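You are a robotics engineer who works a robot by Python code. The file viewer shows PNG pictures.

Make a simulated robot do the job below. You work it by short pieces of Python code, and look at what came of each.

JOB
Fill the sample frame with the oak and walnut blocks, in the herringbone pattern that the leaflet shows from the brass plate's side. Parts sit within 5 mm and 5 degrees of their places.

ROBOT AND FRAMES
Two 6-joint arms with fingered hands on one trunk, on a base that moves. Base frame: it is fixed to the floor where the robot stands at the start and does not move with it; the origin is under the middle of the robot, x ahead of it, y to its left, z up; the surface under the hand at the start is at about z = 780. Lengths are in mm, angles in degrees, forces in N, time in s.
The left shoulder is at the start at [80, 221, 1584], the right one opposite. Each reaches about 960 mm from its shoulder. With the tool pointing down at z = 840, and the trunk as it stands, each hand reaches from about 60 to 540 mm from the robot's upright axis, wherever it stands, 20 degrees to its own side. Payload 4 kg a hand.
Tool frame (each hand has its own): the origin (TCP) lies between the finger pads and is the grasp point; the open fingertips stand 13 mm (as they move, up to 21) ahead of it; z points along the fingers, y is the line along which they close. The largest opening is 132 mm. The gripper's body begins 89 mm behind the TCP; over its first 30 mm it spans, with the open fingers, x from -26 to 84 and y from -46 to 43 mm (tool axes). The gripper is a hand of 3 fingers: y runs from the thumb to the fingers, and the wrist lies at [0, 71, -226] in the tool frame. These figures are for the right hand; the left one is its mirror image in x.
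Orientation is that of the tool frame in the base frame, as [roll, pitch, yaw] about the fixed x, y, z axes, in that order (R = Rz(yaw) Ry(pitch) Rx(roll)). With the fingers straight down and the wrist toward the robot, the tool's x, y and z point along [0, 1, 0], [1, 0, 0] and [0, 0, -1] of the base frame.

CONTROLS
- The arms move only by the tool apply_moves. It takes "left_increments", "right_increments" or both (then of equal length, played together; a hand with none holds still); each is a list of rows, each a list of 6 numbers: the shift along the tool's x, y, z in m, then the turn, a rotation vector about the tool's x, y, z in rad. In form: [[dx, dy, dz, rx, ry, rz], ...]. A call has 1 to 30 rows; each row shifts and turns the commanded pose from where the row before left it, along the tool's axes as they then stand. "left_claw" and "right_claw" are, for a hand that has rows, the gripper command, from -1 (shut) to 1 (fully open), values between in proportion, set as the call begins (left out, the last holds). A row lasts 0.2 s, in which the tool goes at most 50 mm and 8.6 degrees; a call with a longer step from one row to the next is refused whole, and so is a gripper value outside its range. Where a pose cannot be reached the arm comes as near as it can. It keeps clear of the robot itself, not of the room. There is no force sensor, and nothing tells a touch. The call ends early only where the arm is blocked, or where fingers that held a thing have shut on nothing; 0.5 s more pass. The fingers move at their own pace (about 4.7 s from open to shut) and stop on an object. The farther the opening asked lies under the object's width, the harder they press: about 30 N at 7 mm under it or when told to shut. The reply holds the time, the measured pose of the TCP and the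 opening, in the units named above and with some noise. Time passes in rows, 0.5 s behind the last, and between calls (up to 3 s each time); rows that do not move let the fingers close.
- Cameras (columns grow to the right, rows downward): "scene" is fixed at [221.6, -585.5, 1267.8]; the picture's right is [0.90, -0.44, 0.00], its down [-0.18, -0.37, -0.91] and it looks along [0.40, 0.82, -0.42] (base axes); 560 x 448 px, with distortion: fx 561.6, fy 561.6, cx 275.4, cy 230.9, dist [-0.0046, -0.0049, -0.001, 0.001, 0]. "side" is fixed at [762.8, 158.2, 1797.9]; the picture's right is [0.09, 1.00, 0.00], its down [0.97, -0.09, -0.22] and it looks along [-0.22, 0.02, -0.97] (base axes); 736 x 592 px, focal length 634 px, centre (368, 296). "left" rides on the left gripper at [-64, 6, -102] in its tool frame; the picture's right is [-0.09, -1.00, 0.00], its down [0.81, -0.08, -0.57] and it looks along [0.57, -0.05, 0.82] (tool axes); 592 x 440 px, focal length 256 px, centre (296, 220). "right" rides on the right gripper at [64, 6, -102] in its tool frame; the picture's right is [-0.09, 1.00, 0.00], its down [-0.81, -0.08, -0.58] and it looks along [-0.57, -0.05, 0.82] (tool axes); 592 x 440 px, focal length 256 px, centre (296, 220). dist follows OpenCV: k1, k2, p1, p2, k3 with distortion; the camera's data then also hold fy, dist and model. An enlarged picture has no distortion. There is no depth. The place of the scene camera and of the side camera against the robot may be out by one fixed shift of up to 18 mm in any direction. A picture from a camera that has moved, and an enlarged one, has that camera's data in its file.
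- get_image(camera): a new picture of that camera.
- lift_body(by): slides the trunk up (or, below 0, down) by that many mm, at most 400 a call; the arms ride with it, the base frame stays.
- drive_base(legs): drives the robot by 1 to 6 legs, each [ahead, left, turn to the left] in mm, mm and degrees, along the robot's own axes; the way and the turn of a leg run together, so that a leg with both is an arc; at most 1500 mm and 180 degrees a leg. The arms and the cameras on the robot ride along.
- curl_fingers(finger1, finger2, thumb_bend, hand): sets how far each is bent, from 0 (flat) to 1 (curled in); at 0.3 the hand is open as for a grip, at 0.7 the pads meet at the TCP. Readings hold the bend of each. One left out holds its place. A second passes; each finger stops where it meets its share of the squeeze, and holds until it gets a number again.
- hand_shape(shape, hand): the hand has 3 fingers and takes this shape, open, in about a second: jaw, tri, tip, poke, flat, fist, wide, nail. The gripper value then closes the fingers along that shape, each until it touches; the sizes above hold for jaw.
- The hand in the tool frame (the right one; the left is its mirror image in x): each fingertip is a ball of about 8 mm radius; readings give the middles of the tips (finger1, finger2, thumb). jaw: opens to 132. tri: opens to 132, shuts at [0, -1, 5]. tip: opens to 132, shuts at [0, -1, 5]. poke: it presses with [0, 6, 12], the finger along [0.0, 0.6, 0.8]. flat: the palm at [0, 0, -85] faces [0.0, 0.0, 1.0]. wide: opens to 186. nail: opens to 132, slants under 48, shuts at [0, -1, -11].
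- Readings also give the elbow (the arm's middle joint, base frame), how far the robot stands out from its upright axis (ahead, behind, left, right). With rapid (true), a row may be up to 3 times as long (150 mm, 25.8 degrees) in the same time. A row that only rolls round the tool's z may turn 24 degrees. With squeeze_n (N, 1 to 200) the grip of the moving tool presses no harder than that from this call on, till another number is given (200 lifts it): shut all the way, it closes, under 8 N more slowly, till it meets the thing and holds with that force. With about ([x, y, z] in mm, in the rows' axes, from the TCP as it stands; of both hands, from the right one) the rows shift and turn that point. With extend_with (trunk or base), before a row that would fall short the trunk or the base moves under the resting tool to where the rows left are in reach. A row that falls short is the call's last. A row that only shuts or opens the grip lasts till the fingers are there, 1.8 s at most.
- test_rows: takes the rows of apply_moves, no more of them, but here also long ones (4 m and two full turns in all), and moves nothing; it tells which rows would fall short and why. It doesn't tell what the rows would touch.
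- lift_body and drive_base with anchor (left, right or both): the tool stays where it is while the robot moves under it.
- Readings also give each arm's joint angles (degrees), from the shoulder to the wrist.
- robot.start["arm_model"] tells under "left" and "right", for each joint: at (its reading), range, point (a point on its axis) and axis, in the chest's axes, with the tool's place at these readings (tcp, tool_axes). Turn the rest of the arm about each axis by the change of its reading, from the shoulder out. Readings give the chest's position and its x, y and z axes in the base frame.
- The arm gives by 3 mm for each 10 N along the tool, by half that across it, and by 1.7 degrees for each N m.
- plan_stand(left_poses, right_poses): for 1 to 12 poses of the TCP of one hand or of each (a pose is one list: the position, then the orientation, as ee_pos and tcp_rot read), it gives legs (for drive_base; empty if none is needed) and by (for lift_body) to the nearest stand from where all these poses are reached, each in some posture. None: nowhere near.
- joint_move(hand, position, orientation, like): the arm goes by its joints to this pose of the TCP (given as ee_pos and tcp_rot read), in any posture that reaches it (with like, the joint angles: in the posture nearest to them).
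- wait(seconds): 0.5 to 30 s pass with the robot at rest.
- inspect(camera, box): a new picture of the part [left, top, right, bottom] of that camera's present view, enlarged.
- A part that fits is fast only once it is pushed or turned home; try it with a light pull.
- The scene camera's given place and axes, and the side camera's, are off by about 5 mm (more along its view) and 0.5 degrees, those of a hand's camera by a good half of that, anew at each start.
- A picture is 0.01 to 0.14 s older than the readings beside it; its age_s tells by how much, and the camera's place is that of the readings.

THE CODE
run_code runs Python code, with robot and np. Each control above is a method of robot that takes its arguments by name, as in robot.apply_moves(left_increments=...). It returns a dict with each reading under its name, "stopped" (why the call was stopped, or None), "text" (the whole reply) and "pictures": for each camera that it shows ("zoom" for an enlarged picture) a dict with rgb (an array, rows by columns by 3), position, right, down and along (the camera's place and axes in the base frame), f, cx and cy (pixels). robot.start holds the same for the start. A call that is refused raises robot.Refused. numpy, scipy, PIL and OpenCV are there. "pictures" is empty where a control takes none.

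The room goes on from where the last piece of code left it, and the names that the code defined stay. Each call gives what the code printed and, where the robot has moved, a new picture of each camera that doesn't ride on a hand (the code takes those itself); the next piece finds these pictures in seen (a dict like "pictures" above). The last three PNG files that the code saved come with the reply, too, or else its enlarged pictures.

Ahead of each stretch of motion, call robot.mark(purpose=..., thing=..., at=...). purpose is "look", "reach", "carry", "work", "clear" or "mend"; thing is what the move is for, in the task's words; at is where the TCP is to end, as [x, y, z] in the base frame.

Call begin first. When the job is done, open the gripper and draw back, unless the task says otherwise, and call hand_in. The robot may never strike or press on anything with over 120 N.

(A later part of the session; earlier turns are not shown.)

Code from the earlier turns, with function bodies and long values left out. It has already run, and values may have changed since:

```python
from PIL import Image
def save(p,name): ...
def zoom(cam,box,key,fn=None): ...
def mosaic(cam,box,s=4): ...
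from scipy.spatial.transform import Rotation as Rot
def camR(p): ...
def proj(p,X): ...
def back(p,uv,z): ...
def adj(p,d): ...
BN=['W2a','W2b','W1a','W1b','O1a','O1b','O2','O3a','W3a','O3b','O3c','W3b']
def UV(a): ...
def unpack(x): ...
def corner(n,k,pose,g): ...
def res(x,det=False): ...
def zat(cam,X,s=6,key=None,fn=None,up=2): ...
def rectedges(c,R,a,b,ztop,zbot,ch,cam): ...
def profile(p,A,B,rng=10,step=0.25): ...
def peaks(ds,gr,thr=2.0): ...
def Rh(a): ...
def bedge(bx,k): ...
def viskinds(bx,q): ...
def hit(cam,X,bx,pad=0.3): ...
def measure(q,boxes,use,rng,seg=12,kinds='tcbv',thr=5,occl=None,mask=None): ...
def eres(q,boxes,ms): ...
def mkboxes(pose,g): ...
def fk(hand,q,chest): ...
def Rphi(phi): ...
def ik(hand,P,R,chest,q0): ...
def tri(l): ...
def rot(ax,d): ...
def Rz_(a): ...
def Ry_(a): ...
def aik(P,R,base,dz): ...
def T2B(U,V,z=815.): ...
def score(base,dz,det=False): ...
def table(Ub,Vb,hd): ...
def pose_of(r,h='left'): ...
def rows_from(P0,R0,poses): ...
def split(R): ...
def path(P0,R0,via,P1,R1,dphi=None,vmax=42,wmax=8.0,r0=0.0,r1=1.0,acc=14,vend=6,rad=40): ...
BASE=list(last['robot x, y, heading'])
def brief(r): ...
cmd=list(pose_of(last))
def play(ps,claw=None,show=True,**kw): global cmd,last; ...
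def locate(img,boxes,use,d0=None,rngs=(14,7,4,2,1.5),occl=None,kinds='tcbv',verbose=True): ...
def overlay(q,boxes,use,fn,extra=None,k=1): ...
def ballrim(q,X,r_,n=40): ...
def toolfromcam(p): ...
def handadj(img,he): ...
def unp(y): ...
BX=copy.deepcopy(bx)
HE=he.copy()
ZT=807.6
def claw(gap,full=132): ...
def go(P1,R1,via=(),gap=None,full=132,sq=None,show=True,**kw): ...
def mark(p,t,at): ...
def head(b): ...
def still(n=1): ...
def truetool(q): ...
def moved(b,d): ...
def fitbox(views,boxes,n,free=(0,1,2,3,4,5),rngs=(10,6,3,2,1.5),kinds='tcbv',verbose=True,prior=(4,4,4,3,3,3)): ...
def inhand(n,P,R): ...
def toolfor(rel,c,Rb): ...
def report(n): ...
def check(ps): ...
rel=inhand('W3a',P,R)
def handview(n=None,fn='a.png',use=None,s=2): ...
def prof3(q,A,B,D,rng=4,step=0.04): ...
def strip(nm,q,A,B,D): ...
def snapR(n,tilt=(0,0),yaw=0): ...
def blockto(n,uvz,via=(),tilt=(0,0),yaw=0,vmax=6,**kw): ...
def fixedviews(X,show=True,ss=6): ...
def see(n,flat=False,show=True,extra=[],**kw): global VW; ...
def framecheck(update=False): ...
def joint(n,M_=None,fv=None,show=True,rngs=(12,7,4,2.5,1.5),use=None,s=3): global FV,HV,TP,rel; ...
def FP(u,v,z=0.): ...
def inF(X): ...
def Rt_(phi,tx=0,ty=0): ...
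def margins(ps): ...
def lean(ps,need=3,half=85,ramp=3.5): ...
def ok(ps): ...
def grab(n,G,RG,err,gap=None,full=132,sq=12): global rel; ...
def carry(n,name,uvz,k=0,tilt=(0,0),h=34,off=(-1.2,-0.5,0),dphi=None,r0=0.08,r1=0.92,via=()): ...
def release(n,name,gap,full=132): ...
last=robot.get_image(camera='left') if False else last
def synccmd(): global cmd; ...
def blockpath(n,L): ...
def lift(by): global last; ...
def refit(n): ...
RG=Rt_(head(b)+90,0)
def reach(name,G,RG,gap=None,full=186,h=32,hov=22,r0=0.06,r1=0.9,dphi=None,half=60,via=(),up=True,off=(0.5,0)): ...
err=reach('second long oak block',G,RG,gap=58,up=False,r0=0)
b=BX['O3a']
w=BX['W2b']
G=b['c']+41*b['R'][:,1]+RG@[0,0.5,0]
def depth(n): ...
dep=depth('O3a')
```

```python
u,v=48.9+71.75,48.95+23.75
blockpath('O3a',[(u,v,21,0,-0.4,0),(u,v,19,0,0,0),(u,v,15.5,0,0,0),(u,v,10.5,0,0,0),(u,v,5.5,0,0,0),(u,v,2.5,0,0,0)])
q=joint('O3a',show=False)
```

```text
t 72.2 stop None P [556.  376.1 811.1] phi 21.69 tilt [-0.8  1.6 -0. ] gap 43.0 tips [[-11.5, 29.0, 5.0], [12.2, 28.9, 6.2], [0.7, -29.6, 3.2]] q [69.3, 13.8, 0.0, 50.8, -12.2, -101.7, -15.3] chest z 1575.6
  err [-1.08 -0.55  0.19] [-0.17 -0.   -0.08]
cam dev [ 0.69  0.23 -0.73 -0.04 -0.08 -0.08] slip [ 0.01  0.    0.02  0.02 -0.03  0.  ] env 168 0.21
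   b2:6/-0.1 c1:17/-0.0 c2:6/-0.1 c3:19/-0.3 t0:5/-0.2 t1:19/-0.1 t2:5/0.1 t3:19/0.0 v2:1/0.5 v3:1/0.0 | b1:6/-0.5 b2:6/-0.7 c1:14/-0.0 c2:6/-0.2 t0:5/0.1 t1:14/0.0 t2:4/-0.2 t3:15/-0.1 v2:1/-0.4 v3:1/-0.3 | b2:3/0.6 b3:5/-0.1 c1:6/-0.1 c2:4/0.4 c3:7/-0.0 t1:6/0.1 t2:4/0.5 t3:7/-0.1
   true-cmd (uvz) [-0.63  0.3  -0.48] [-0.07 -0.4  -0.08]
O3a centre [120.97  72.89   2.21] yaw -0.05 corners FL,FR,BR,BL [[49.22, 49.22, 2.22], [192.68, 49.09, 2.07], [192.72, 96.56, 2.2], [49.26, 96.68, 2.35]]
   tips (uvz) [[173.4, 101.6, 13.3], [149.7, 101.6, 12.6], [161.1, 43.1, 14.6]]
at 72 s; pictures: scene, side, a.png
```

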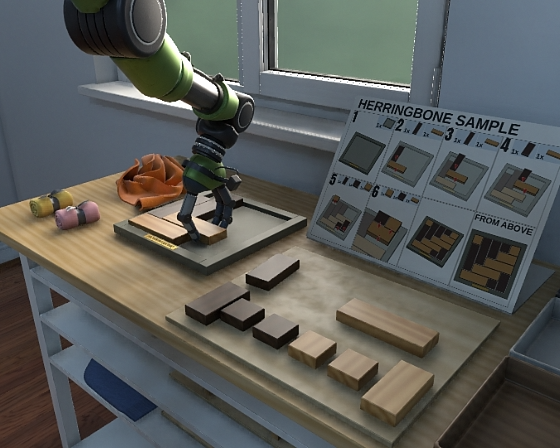

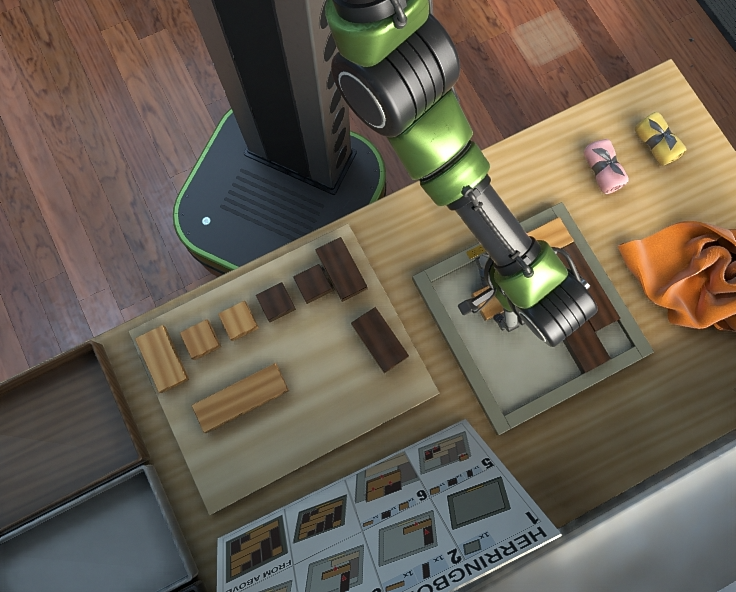

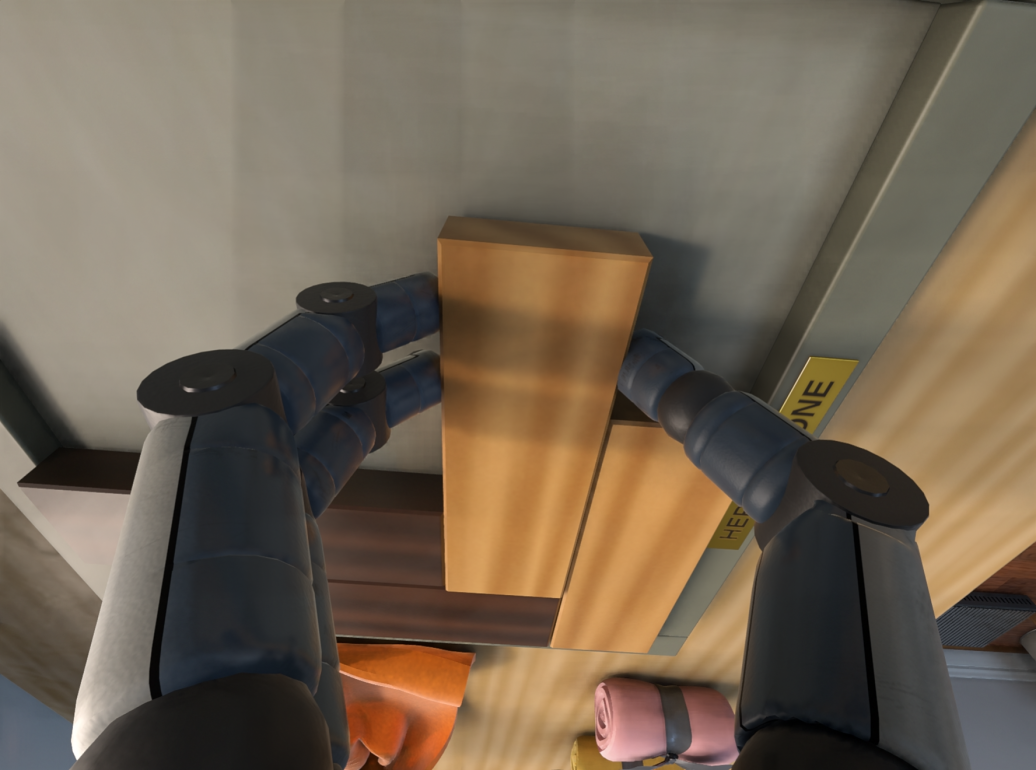

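```python
u,v=48.3+71.75,48.75+23.75
blockpath('O3a',[(u,v,1.2,0,0,0),(u,v,0.3,0,0,0)])
release('O3a','second long oak block',58,186)
see('O3a',flat=True,show=False)
b=refit('W2b'); G=b['c'].copy(); G[2]=ZT-4.2+7.2; RG=Rt_(head(b),-0.5)
err=reach('medium walnut block',G,RG,gap=106,h=32)
for n in ['O3a','O3b','W3b','W3a']: see(n,flat=True,show=False,verbose=False)
zat('scene',G+[0,0,20],s=5,fn='b.png');
```

```text
t 72.9 stop None P [557.7 376.8 809.9] phi 21.69 tilt [-0.8  1.6 -0. ] gap 43.0 tips [[-11.5, 29.0, 5.0], [12.2, 28.9, 6.2], [0.7, -29.6, 3.2]] q [69.3, 14.1, 0.0, 50.1, -12.2, -101.4, -15.3] chest z 1575.6
  err [ 1.25 -0.6   0.85] [-0.05 -0.13 -0.13]
gap 57.6 [[-11.9, 37.0, 4.7], [12.2, 36.2, 4.9], [0.4, -38.5, 3.6]]
fit O3a [ 0.85  0.42  0.    0.    0.   -0.19] b1:5/0.1 b2:6/-1.0 c1:15/0.6 c2:6/0.2 t0:5/-0.4 t1:16/0.3 t2:5/0.2 t3:15/-0.5 v2:1/-1.0 v3:1/-0.6 | b2:3/0.1 b3:5/-0.0 c1:5/-0.4 c2:5/-0.3 c3:8/0.2 t1:6/-0.2 t2:4/-0.1 t3:7/0.2
O3a centre [119.98  73.44   0.  ] yaw -0.19 corners FL,FR,BR,BL [[48.17, 49.95, 0.0], [191.63, 49.47, 0.0], [191.79, 96.94, 0.0], [48.33, 97.42, 0.0]]
fit W2b [ 0.01 -0.    0.    0.    0.   -0.01] b0:6/0.3 b1:12/-0.4 c0:6/0.0 c1:12/-0.1 t0:5/0.0 t1:12/-0.1 t2:4/-0.0 t3:12/0.3 v0:1/-0.1 v1:1/-0.1 v2:1/-0.0 | b1:5/0.1 b2:1/-0.1 c0:6/0.1 c1:12/0.1 c2:6/0.0 c3:12/-0.0 t0:5/-0.2 t1:12/0.1 t2:1/0.3
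lean [0.  0.  0.  0.  1.5 2.5 2.  1.  0.  0. ]
10 rows, margins [13, 9, 5, 4, 3, 3, 3, 3, 5, 6]
t 76.6 stop None P [606.3 186.2 833.3] phi 28.80 tilt [-0.5  0.2 -0. ] gap 106.8 tips [[-11.3, 61.3, 4.7], [11.8, 60.9, 6.0], [0.0, -61.8, 5.2]] q [43.3, 4.6, 0.0, 67.1, 10.4, -109.7, 15.8] chest z 1575.4
  err [-0.76  0.54  0.7 ] [0.18 0.1  0.15]
locate 212 med 0.27 [ 1.54  3.01 -2.91 -0.03 -0.15 -0.4 ]
true-cmd [-0.34  0.92  0.15] [0.16 0.14 0.2 ]
O3a centre [120.01  73.19   0.  ] yaw 0.02 corners FL,FR,BR,BL [[48.28, 49.43, 0.0], [191.75, 49.49, 0.0], [191.73, 96.96, 0.0], [48.26, 96.89, 0.0]]
O3b centre [72.08 24.33  0.  ] yaw 0.31 corners FL,FR,BR,BL [[0.48, 0.21, 0.0], [143.94, 0.99, 0.0], [143.68, 48.45, 0.0], [0.22, 47.68, 0.0]]
W3b centre [ 72.47 169.66   0.  ] yaw -0.10 corners FL,FR,BR,BL [[48.61, 97.97, 0.0], [96.08, 97.89, 0.0], [96.32, 241.35, 0.0], [48.86, 241.43, 0.0]]
W3a centre [ 24.29 120.44   0.  ] yaw -0.03 corners FL,FR,BR,BL [[0.52, 48.72, 0.0], [47.99, 48.69, 0.0], [48.06, 192.16, 0.0], [0.6, 192.18, 0.0]]
at 77 s; pictures: scene, side, a.png, b.png
```

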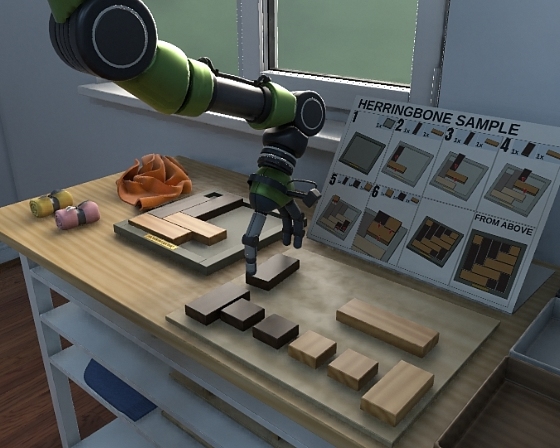

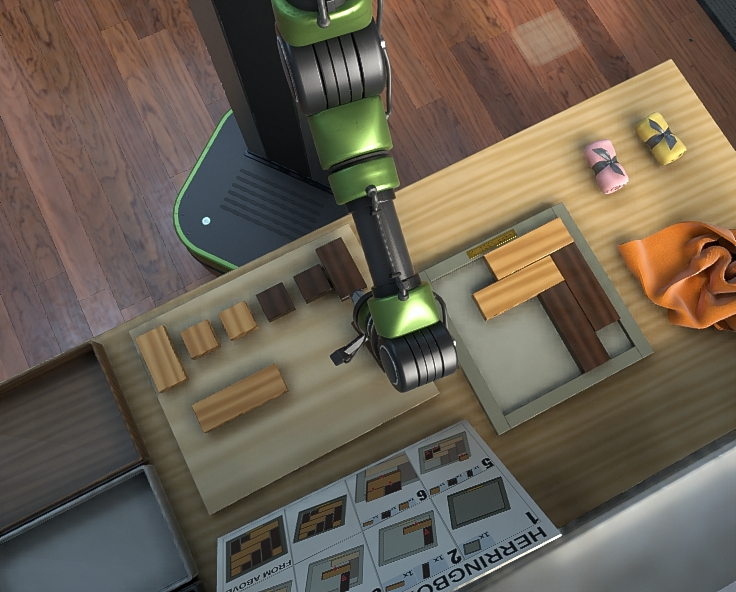

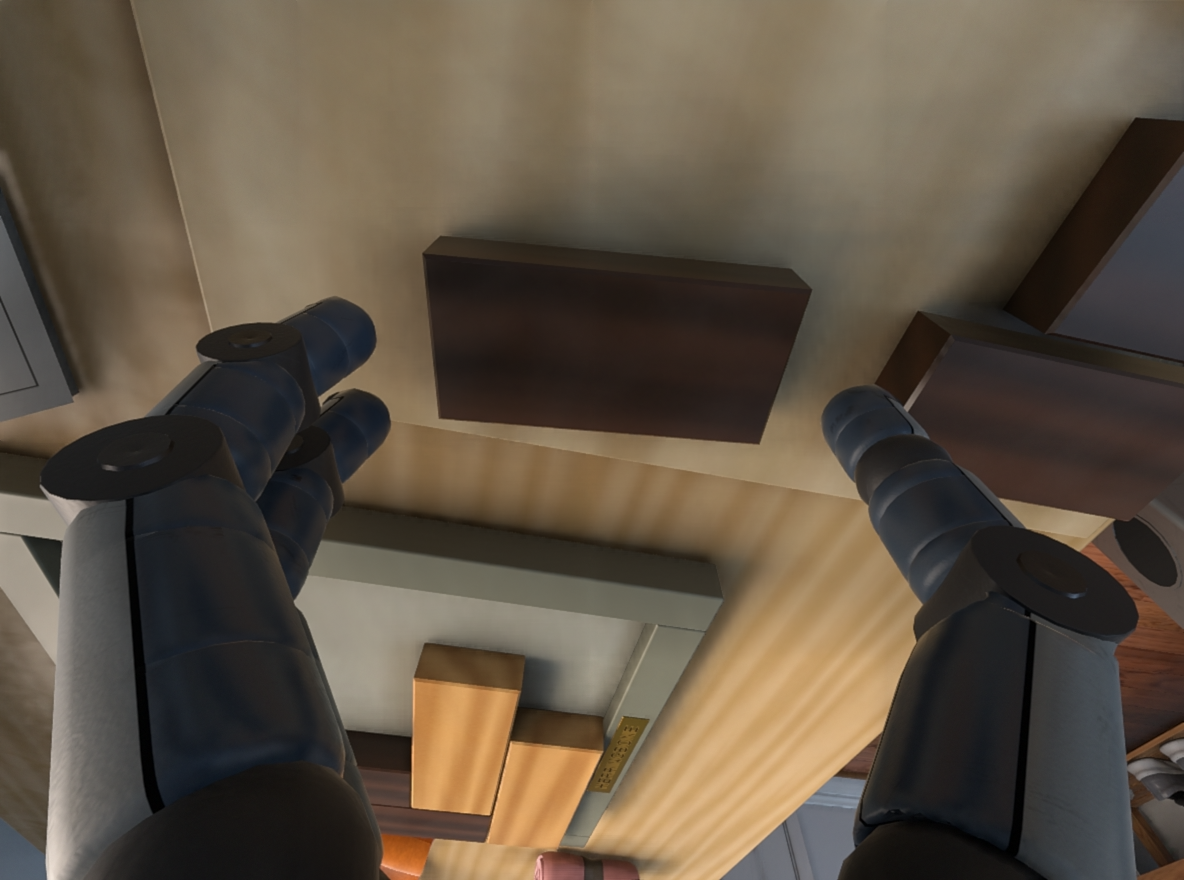

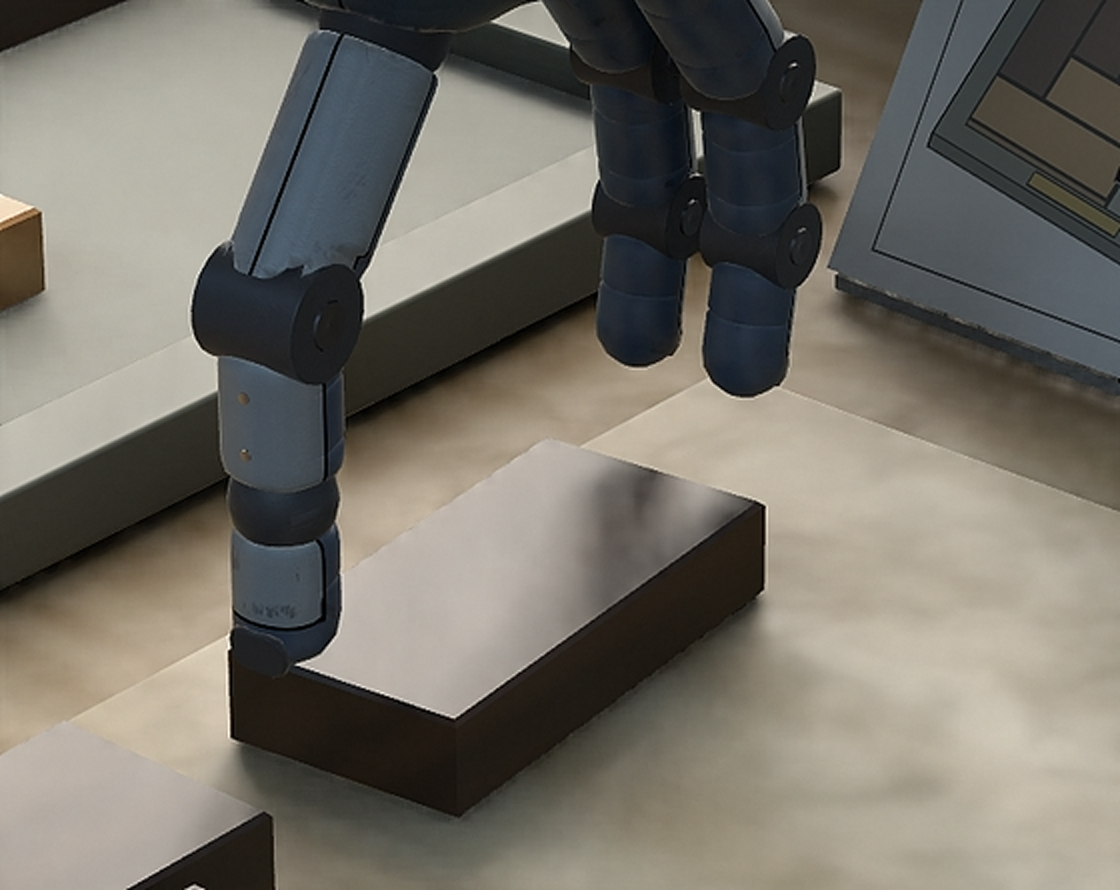

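```python
G=BX['W2b']['c']+RG@[0,0.5,0]; G[2]=ZT-4.0+6.1
q=grab('W2b',G,RG,err,gap=103,full=186,sq=12)
dep=depth('W2b')
F=BX['Fi']['R']; Pt,Rt=toolfor(rel,FP(96.9+23.75,145.0+47.75,22),F@Rot.from_rotvec(np.radians([1.5,0,0])).as_matrix()); Pt=Pt-F@[-1,0.5,0]
for dz in [-80,-90,-100,-110]: print(dz,[aik(Pt+[0,0,z],Rt,BASE,dz) for z in(0,-20)])
```

```text
t 79.3 stop None P [607.4 185.  809.6] phi 28.80 tilt [-0.6  0.2  0. ] gap 90.8 tips [[-12.7, 54.7, 5.5], [12.0, 54.5, 6.3], [-0.4, -53.3, 4.1]] q [43.1, 6.6, 0.0, 60.3, 10.2, -104.9, 15.1] chest z 1575.4
  err [0.05 0.02 0.05] [0.22 0.01 0.15]
cam dev [ 0.39  0.13  0.19 -0.01  0.    0.09] slip [ 1.4   1.44 -0.2  -0.26 -0.02 -0.23] env 247 0.31
   b1:12/0.2 c0:5/-0.1 c1:3/-0.1 c2:4/-0.1 c3:12/0.2 t0:2/-0.2 t1:5/-0.0 t2:3/-0.1 v1:1/-0.0 v2:1/-0.0 | b0:5/0.4 b1:12/-0.2 c0:3/-0.0 c1:7/-0.1 t0:4/-0.1 t1:12/0.0 t2:5/-0.2 t3:9/0.0 v0:1/0.1 v2:1/-0.1 | b1:2/0.6 c1:11/0.1 c3:3/0.1 t1:4/0.1 t3:1/0.5
   true-cmd (uvz) [-0.36  0.41  0.3 ] [-0.02  0.19  0.22]
W2b centre [358.    49.24  -2.86] yaw 6.75 corners FL,FR,BR,BL [[340.05, -0.95, -2.79], [387.18, 4.63, -2.75], [375.96, 99.44, -2.92], [328.83, 93.86, -2.96]]
   tips (uvz) [[364.8, 103.8, 12.5], [340.3, 100.6, 11.8], [365.7, -4.9, 13.0]]
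tip depth [2.66 3.36 2.36]
-80 [(array([  70.39,   31.25,    0.  ,   40.66,  -11.78, -108.22,  -18.  ]), np.float64(6.78175120920281)), (array([  70.39,   34.76,    0.  ,   30.68,  -11.43, -101.87,  -16.65]), np.float64(3.288893533223252))]
-90 [(array([  70.39,   30.09,    0.  ,   44.46,  -11.97, -110.8 ,  -18.57]), np.float64(4.203160431099533)), (array([  70.39,   32.74,    0.  ,   36.21,  -11.6 , -105.32,  -17.37]), np.float64(6.057108817228915))]
-100 [(array([  70.39,   29.15,    0.  ,   47.82,  -12.17, -113.16,  -19.12]), np.float64(1.8382297572400859)), (array([  70.39,   31.25,    0.  ,   40.66,  -11.78, -108.22,  -18.  ]), np.float64(6.78175120920281))]
-110 [(array([  70.39,   28.37,    0.  ,   50.86,  -12.39, -115.37,  -19.64]), np.float64(-0.37084771876007494)), (array([  70.39,   30.09,    0.  ,   44.46,  -11.97, -110.8 ,  -18.57]), np.float64(4.203160431099533))]
at 79 s; pictures: scene, side, a.png
```

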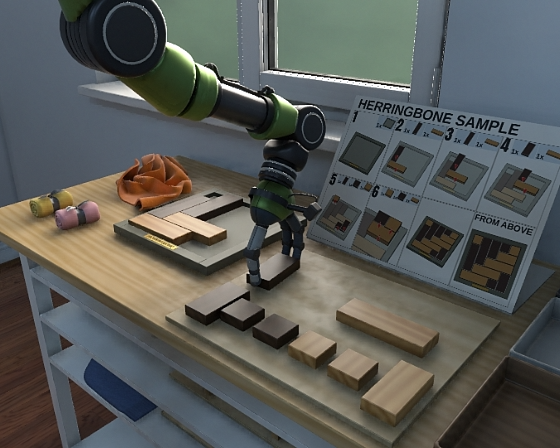

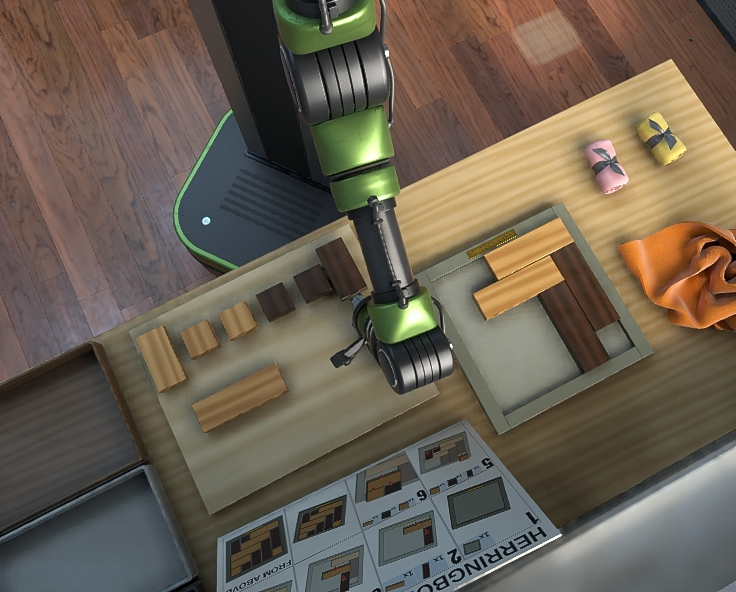

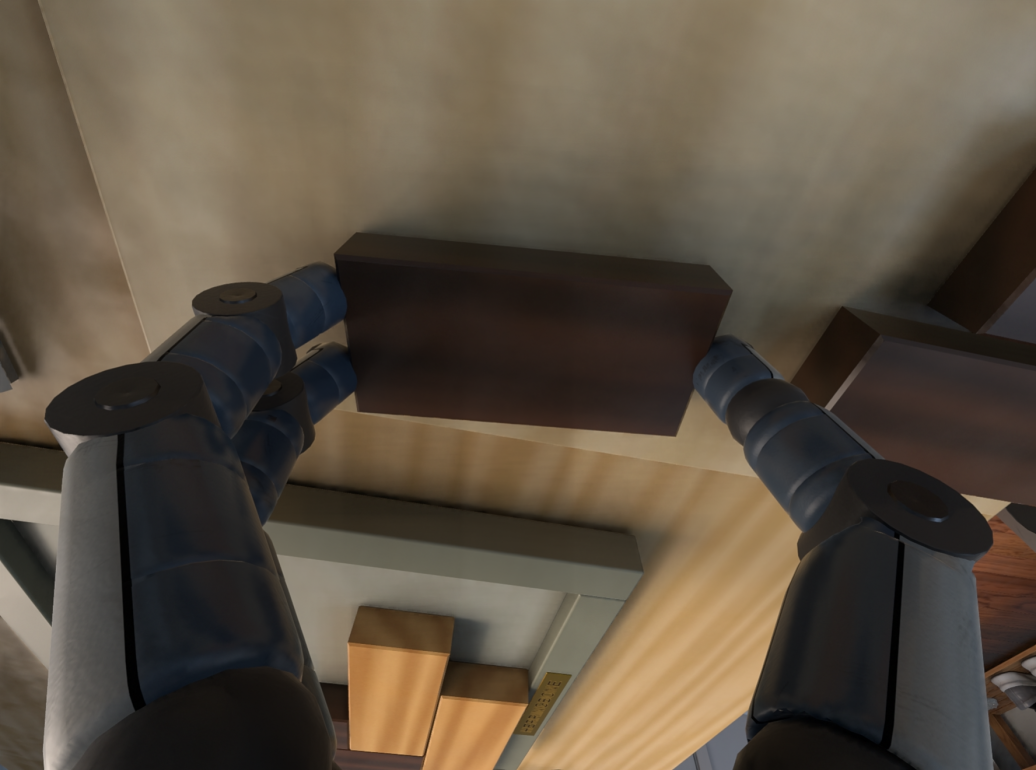

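```python
mark('carry','medium walnut block',Pt-[0,0,19])
go(cmd[0]+[0,0,14],cmd[1],vmax=8,acc=4,vend=4)
q=joint('W2b',show=False); dep=depth('W2b')
```

```text
t 80.4 stop None P [607.8 185.5 823. ] phi 28.80 tilt [-0.6  0.2  0. ] gap 90.3 tips [[-11.8, 53.7, 4.2], [12.3, 55.2, 5.0], [-0.4, -53.3, 4.1]] q [43.2, 5.5, 0.0, 64.2, 10.3, -107.6, 15.5] chest z 1575.4
  err [ 0.45  0.52 -0.55] [0.22 0.01 0.15]
cam dev [-0.18  1.22 -0.04 -0.07 -0.03  0.06] slip [-0.3   0.06  0.12  0.81  0.26 -0.03] env 271 0.3
   b1:6/0.3 c0:5/0.0 c1:4/-0.1 c2:4/0.0 c3:12/0.3 t0:1/0.1 t1:3/0.1 t2:3/-0.0 v1:1/-0.2 v2:1/0.1 | b0:5/-0.1 b1:12/-0.1 c0:4/0.0 c1:6/0.1 t0:4/-0.0 t1:11/0.1 t2:5/0.3 t3:9/-0.3 v0:1/0.2 v2:1/0.4 | b1:9/-0.0 c1:10/-0.2 c3:2/-0.8 t1:4/-0.8 t3:2/0.1
   true-cmd (uvz) [-0.84  1.08 -0.61] [-0.08  0.1   0.25]
W2b centre [357.39  49.63  10.35] yaw 6.75 corners FL,FR,BR,BL [[339.44, -0.56, 10.66], [386.57, 5.02, 10.07], [375.35, 99.83, 10.05], [328.21, 94.25, 10.64]]
   tips (uvz) [[363.5, 103.3, 26.8], [339.4, 101.9, 26.1], [365.2, -4.2, 26.2]]
tip depth [1.46 2.5  2.3 ]
at 80 s; pictures: scene, side, a.png
```

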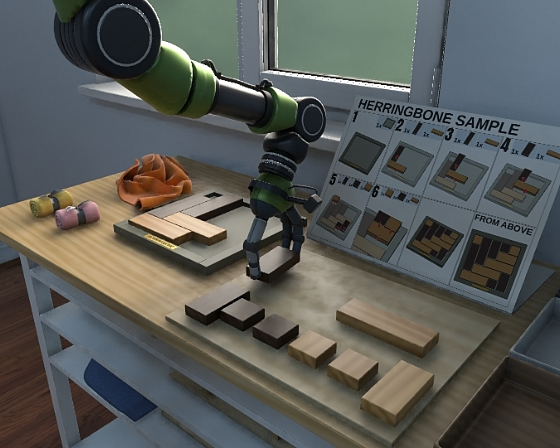

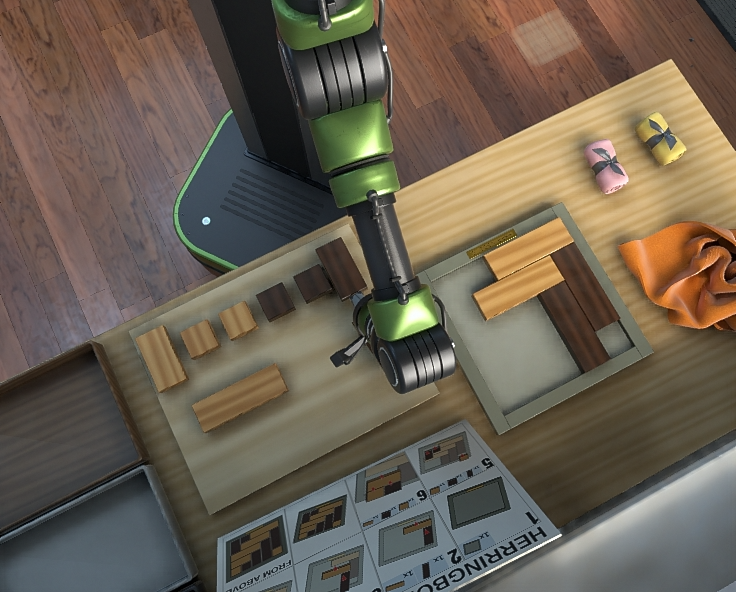

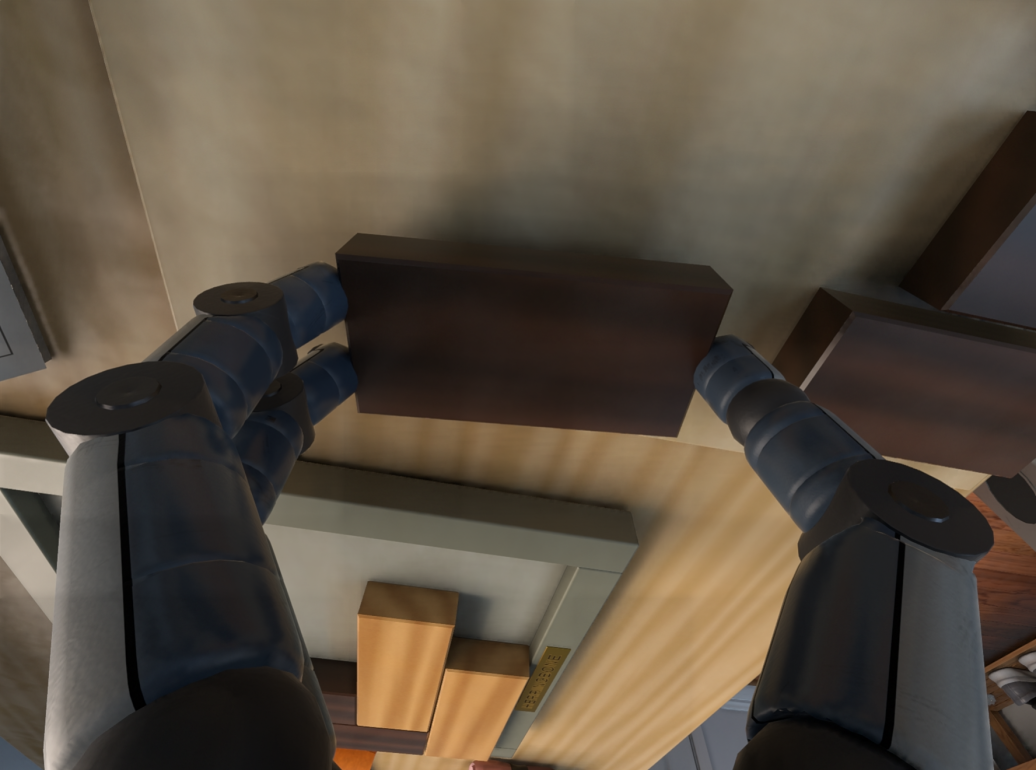

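```python
def handonly(n):
    M_=mosaic('left',[150,110,450,270],4); q=adj(M_,handadj(M_,HE)); P,R=truetool(q)
    B={n:dict(BX[n],c=P+R@rel[0],R=R@rel[1])}; b=fitbox([q],B,n,rngs=(5,3,2),verbose=False)
    return R.T@(b['c']-P),np.degrees(Rot.from_matrix(R.T@b['R']@rel[1].T).as_rotvec()),M_
a1=handonly('W2b'); last=robot.wait(seconds=2); a2=handonly('W2b')
print(a1[:2],a2[:2])
Image.fromarray(np.vstack([a2[2]['rgb'],np.clip(128+4*(a2[2]['rgb'].astype(int)-a1[2]['rgb']),0,255).astype(np.uint8)])).save('a.png')
```

```text
(array([ 0.85,  1.03, 20.3 ]), array([ 0.04,  0.17, -0.03])) (array([ 0.85,  1.03, 20.3 ]), array([ 0.04,  0.18, -0.02]))
at 82 s; pictures: scene, side, a.png
```

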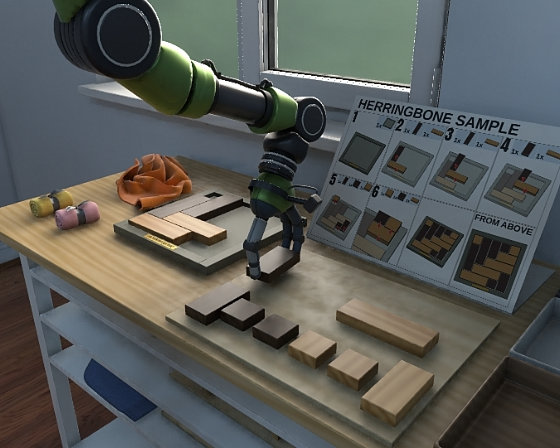

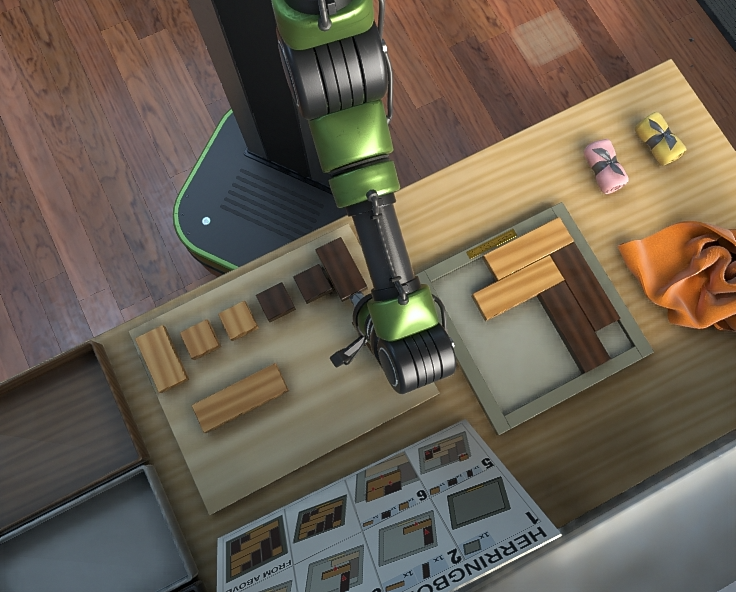

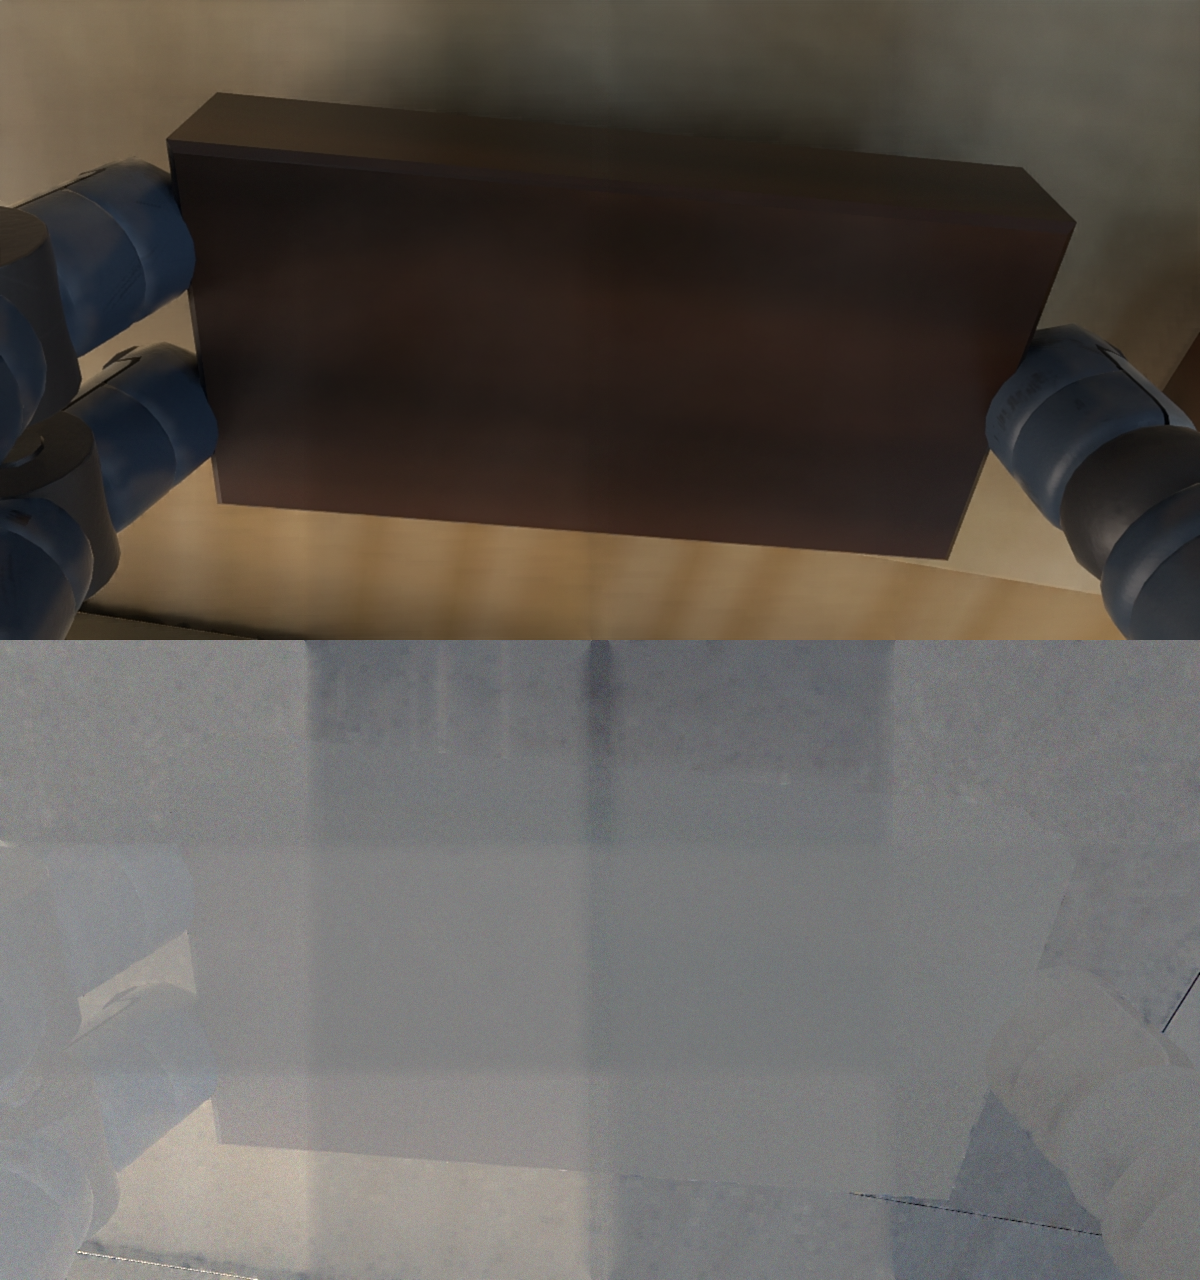

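```python
Pt,Rt=toolfor(rel,FP(96.9+23.75,144.9+47.75,22),F@Rot.from_rotvec(np.radians([1.2,0,0])).as_matrix()); Pt=Pt-F@[-1,0.6,0]
E_=Pt+[0,0,80]; mid=cmd[0]*0.45+Pt*0.55; mid[2]=862
ps=ok(path(cmd[0],cmd[1],[cmd[0]+[0,0,20],mid],E_,Rt,rad=25,acc=9,vend=5))
play(ps); lift(-80)
q=joint('W2b'); depth('W2b')
```

```text
12 rows, margins [6, 4, 3, 2, 2, 3, 3, 3, 3, 4, 4, 5]
t 85.3 stop None P [651.4 458.1 914.3] phi 22.31 tilt [-1.4 -0.6 -0. ] gap 90.5 tips [[-11.8, 53.7, 4.2], [11.1, 54.2, 5.2], [-0.4, -53.3, 4.1]] q [70.6, 30.7, 0.0, 43.7, -11.4, -111.0, -18.9] chest z 1575.6
  err [-0.26 -0.06 -0.27] [-0.08  0.23  0.16]
cam dev [ 0.16  1.11  1.42 -0.03 -0.12 -0.06] slip [-0.04  0.03 -0.01  0.08  0.11  0.02] env 181 0.19
   b1:11/0.1 c0:4/0.0 c1:4/-0.0 c2:4/-0.1 c3:12/1.0 t0:4/0.1 t1:1/-1.3 t2:3/-0.3 v1:1/-0.1 v2:1/-0.2 | b0:5/-0.7 b1:12/-0.4 c0:2/-0.3 c1:12/0.0 t0:2/0.3 t1:12/0.1 t2:5/0.1 t3:10/-0.2 v0:1/-0.2 v1:1/-0.1 v2:1/0.2 | b1:8/0.1 c0:4/-0.1 c1:9/-0.0 c2:3/0.1 t0:2/-0.1 t2:1/-0.0
   true-cmd (uvz) [-1.41  0.99 -0.04] [-0.09  0.09  0.21]
W2b centre [120.15 192.98  21.95] yaw 0.23 corners FL,FR,BR,BL [[96.61, 145.16, 21.17], [144.07, 145.35, 20.99], [143.7, 240.8, 22.73], [96.23, 240.61, 22.9]]
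   tips (uvz) [[132.2, 245.3, 39.6], [109.3, 245.7, 38.4], [121.7, 138.3, 36.7]]
tip depth [1.35 2.64 2.36]
at 87 s; pictures: scene, side, b.png, c.png, a.png
```

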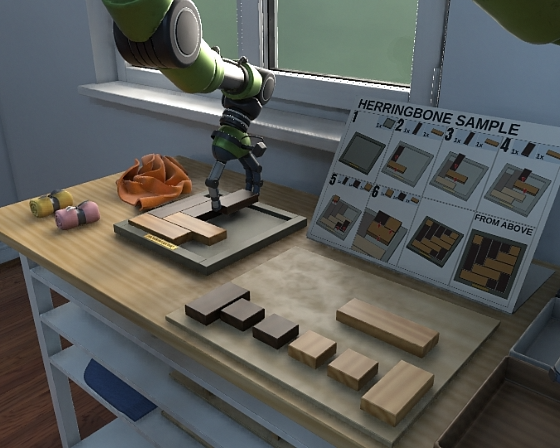

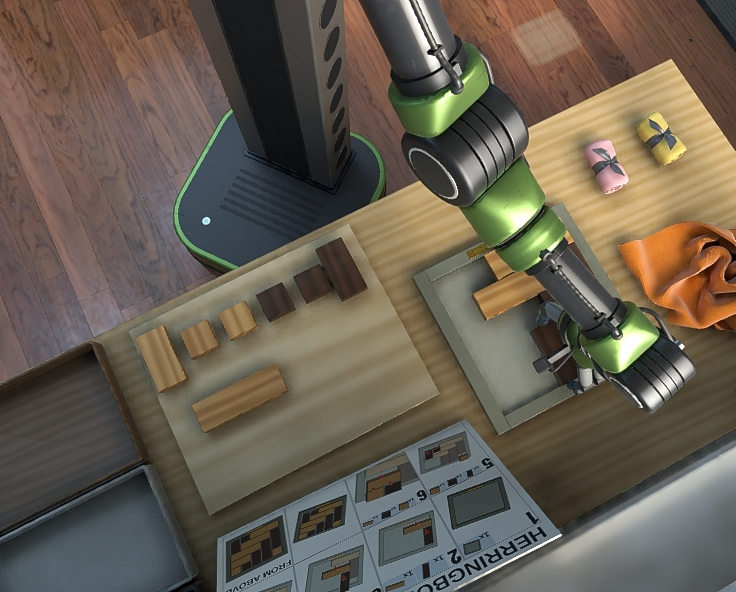

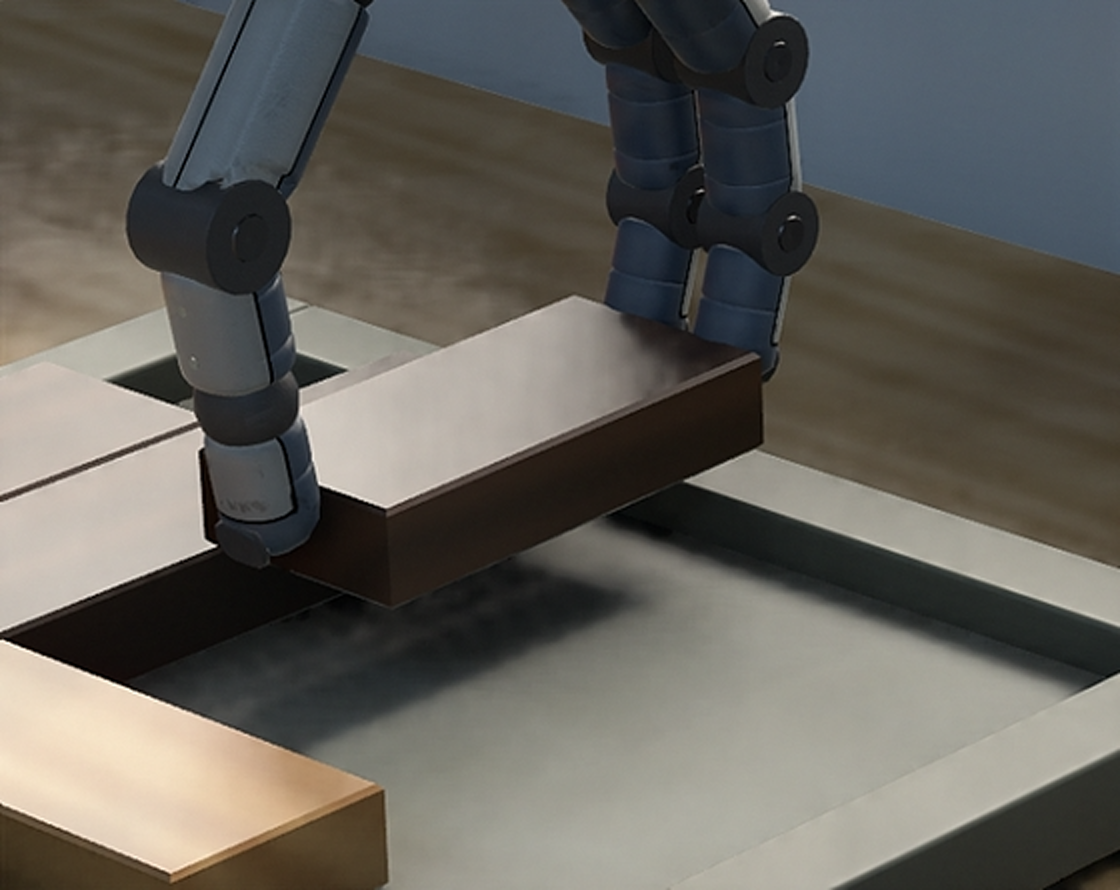

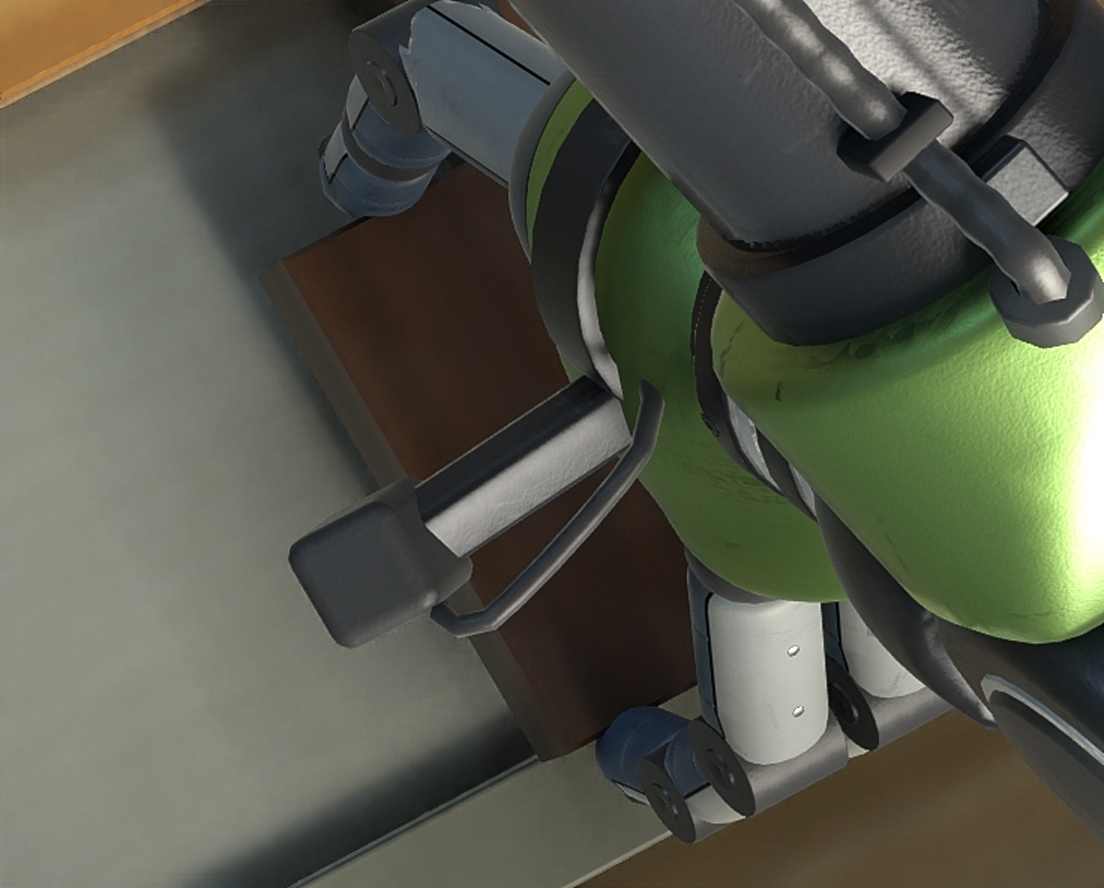

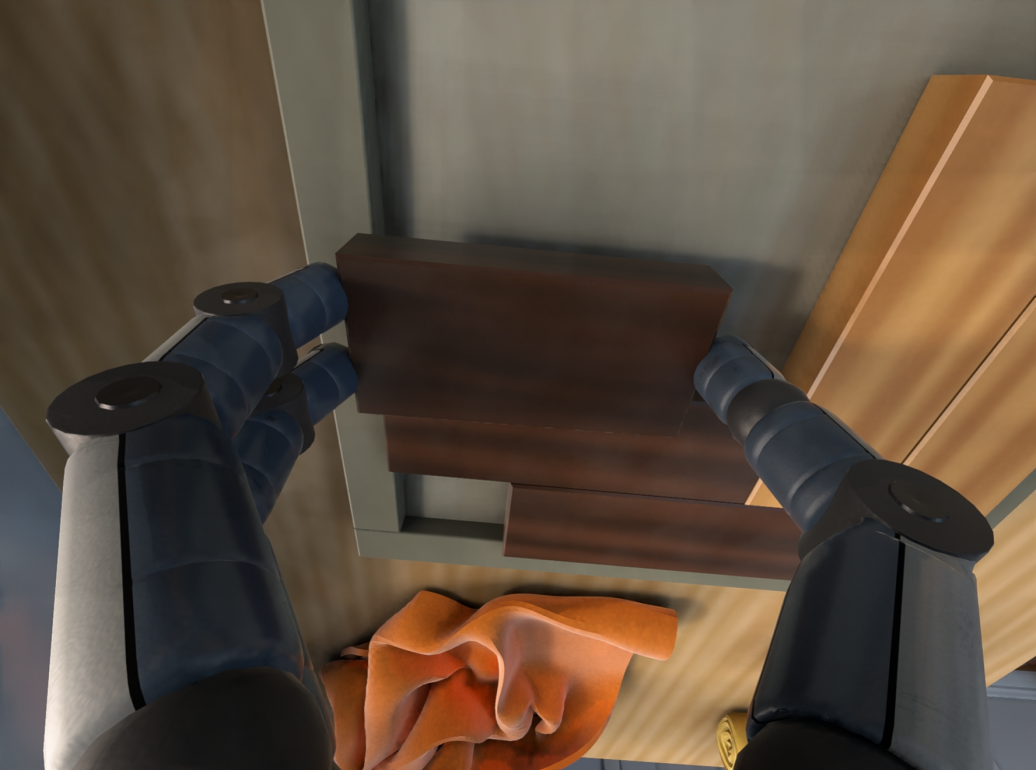

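```python
u,v=96.85+23.75,144.8+47.75
blockpath('W2b',[(u,v,z,1.3,0,-0.1) for z in (20.5,17.5,13.5,9,5,2.4)])
q=joint('W2b',show=False)
```

```text
t 88.7 stop None P [651.9 457.5 815.4] phi 21.81 tilt [-1.8 -0.8 -0. ] gap 90.5 tips [[-11.8, 53.7, 4.2], [11.1, 54.2, 5.2], [-0.4, -53.3, 4.1]] q [70.7, 32.8, 0.0, 36.7, -11.2, -105.9, -18.6] chest z 1495.3
  err [ 0.6  -0.12  0.38] [-0.02  0.1  -0.01]
cam dev [ 0.71  0.78 -0.94 -0.06 -0.01 -0.05] slip [-0.02  0.03  0.06  0.17  0.05 -0.  ] env 173 0.21
   b1:11/-0.1 c0:3/0.2 c1:3/0.0 c2:4/0.0 c3:12/0.0 t0:3/0.1 t1:1/-1.2 t2:2/-0.1 v1:1/0.1 v2:1/-0.2 | b0:4/0.6 b1:12/0.7 c0:2/-0.7 c1:12/-0.1 t0:2/0.0 t1:12/-0.0 t2:5/0.0 t3:2/0.5 v1:1/0.1 v2:1/0.1 | b1:7/0.1 c0:3/-0.5 c1:9/0.0 c2:1/-0.3 t0:4/-0.5 t2:1/0.3
   true-cmd (uvz) [-0.82  0.94 -0.18] [-0.12 -0.09  0.02]
W2b centre [121.22 192.47   2.32] yaw -0.29 corners FL,FR,BR,BL [[97.25, 144.86, 1.25], [144.72, 144.62, 1.25], [145.19, 240.07, 3.38], [97.73, 240.31, 3.38]]
   tips (uvz) [[133.6, 244.7, 20.2], [110.8, 245.2, 18.9], [122.2, 137.7, 16.8]]
at 89 s; pictures: scene, side, a.png
```

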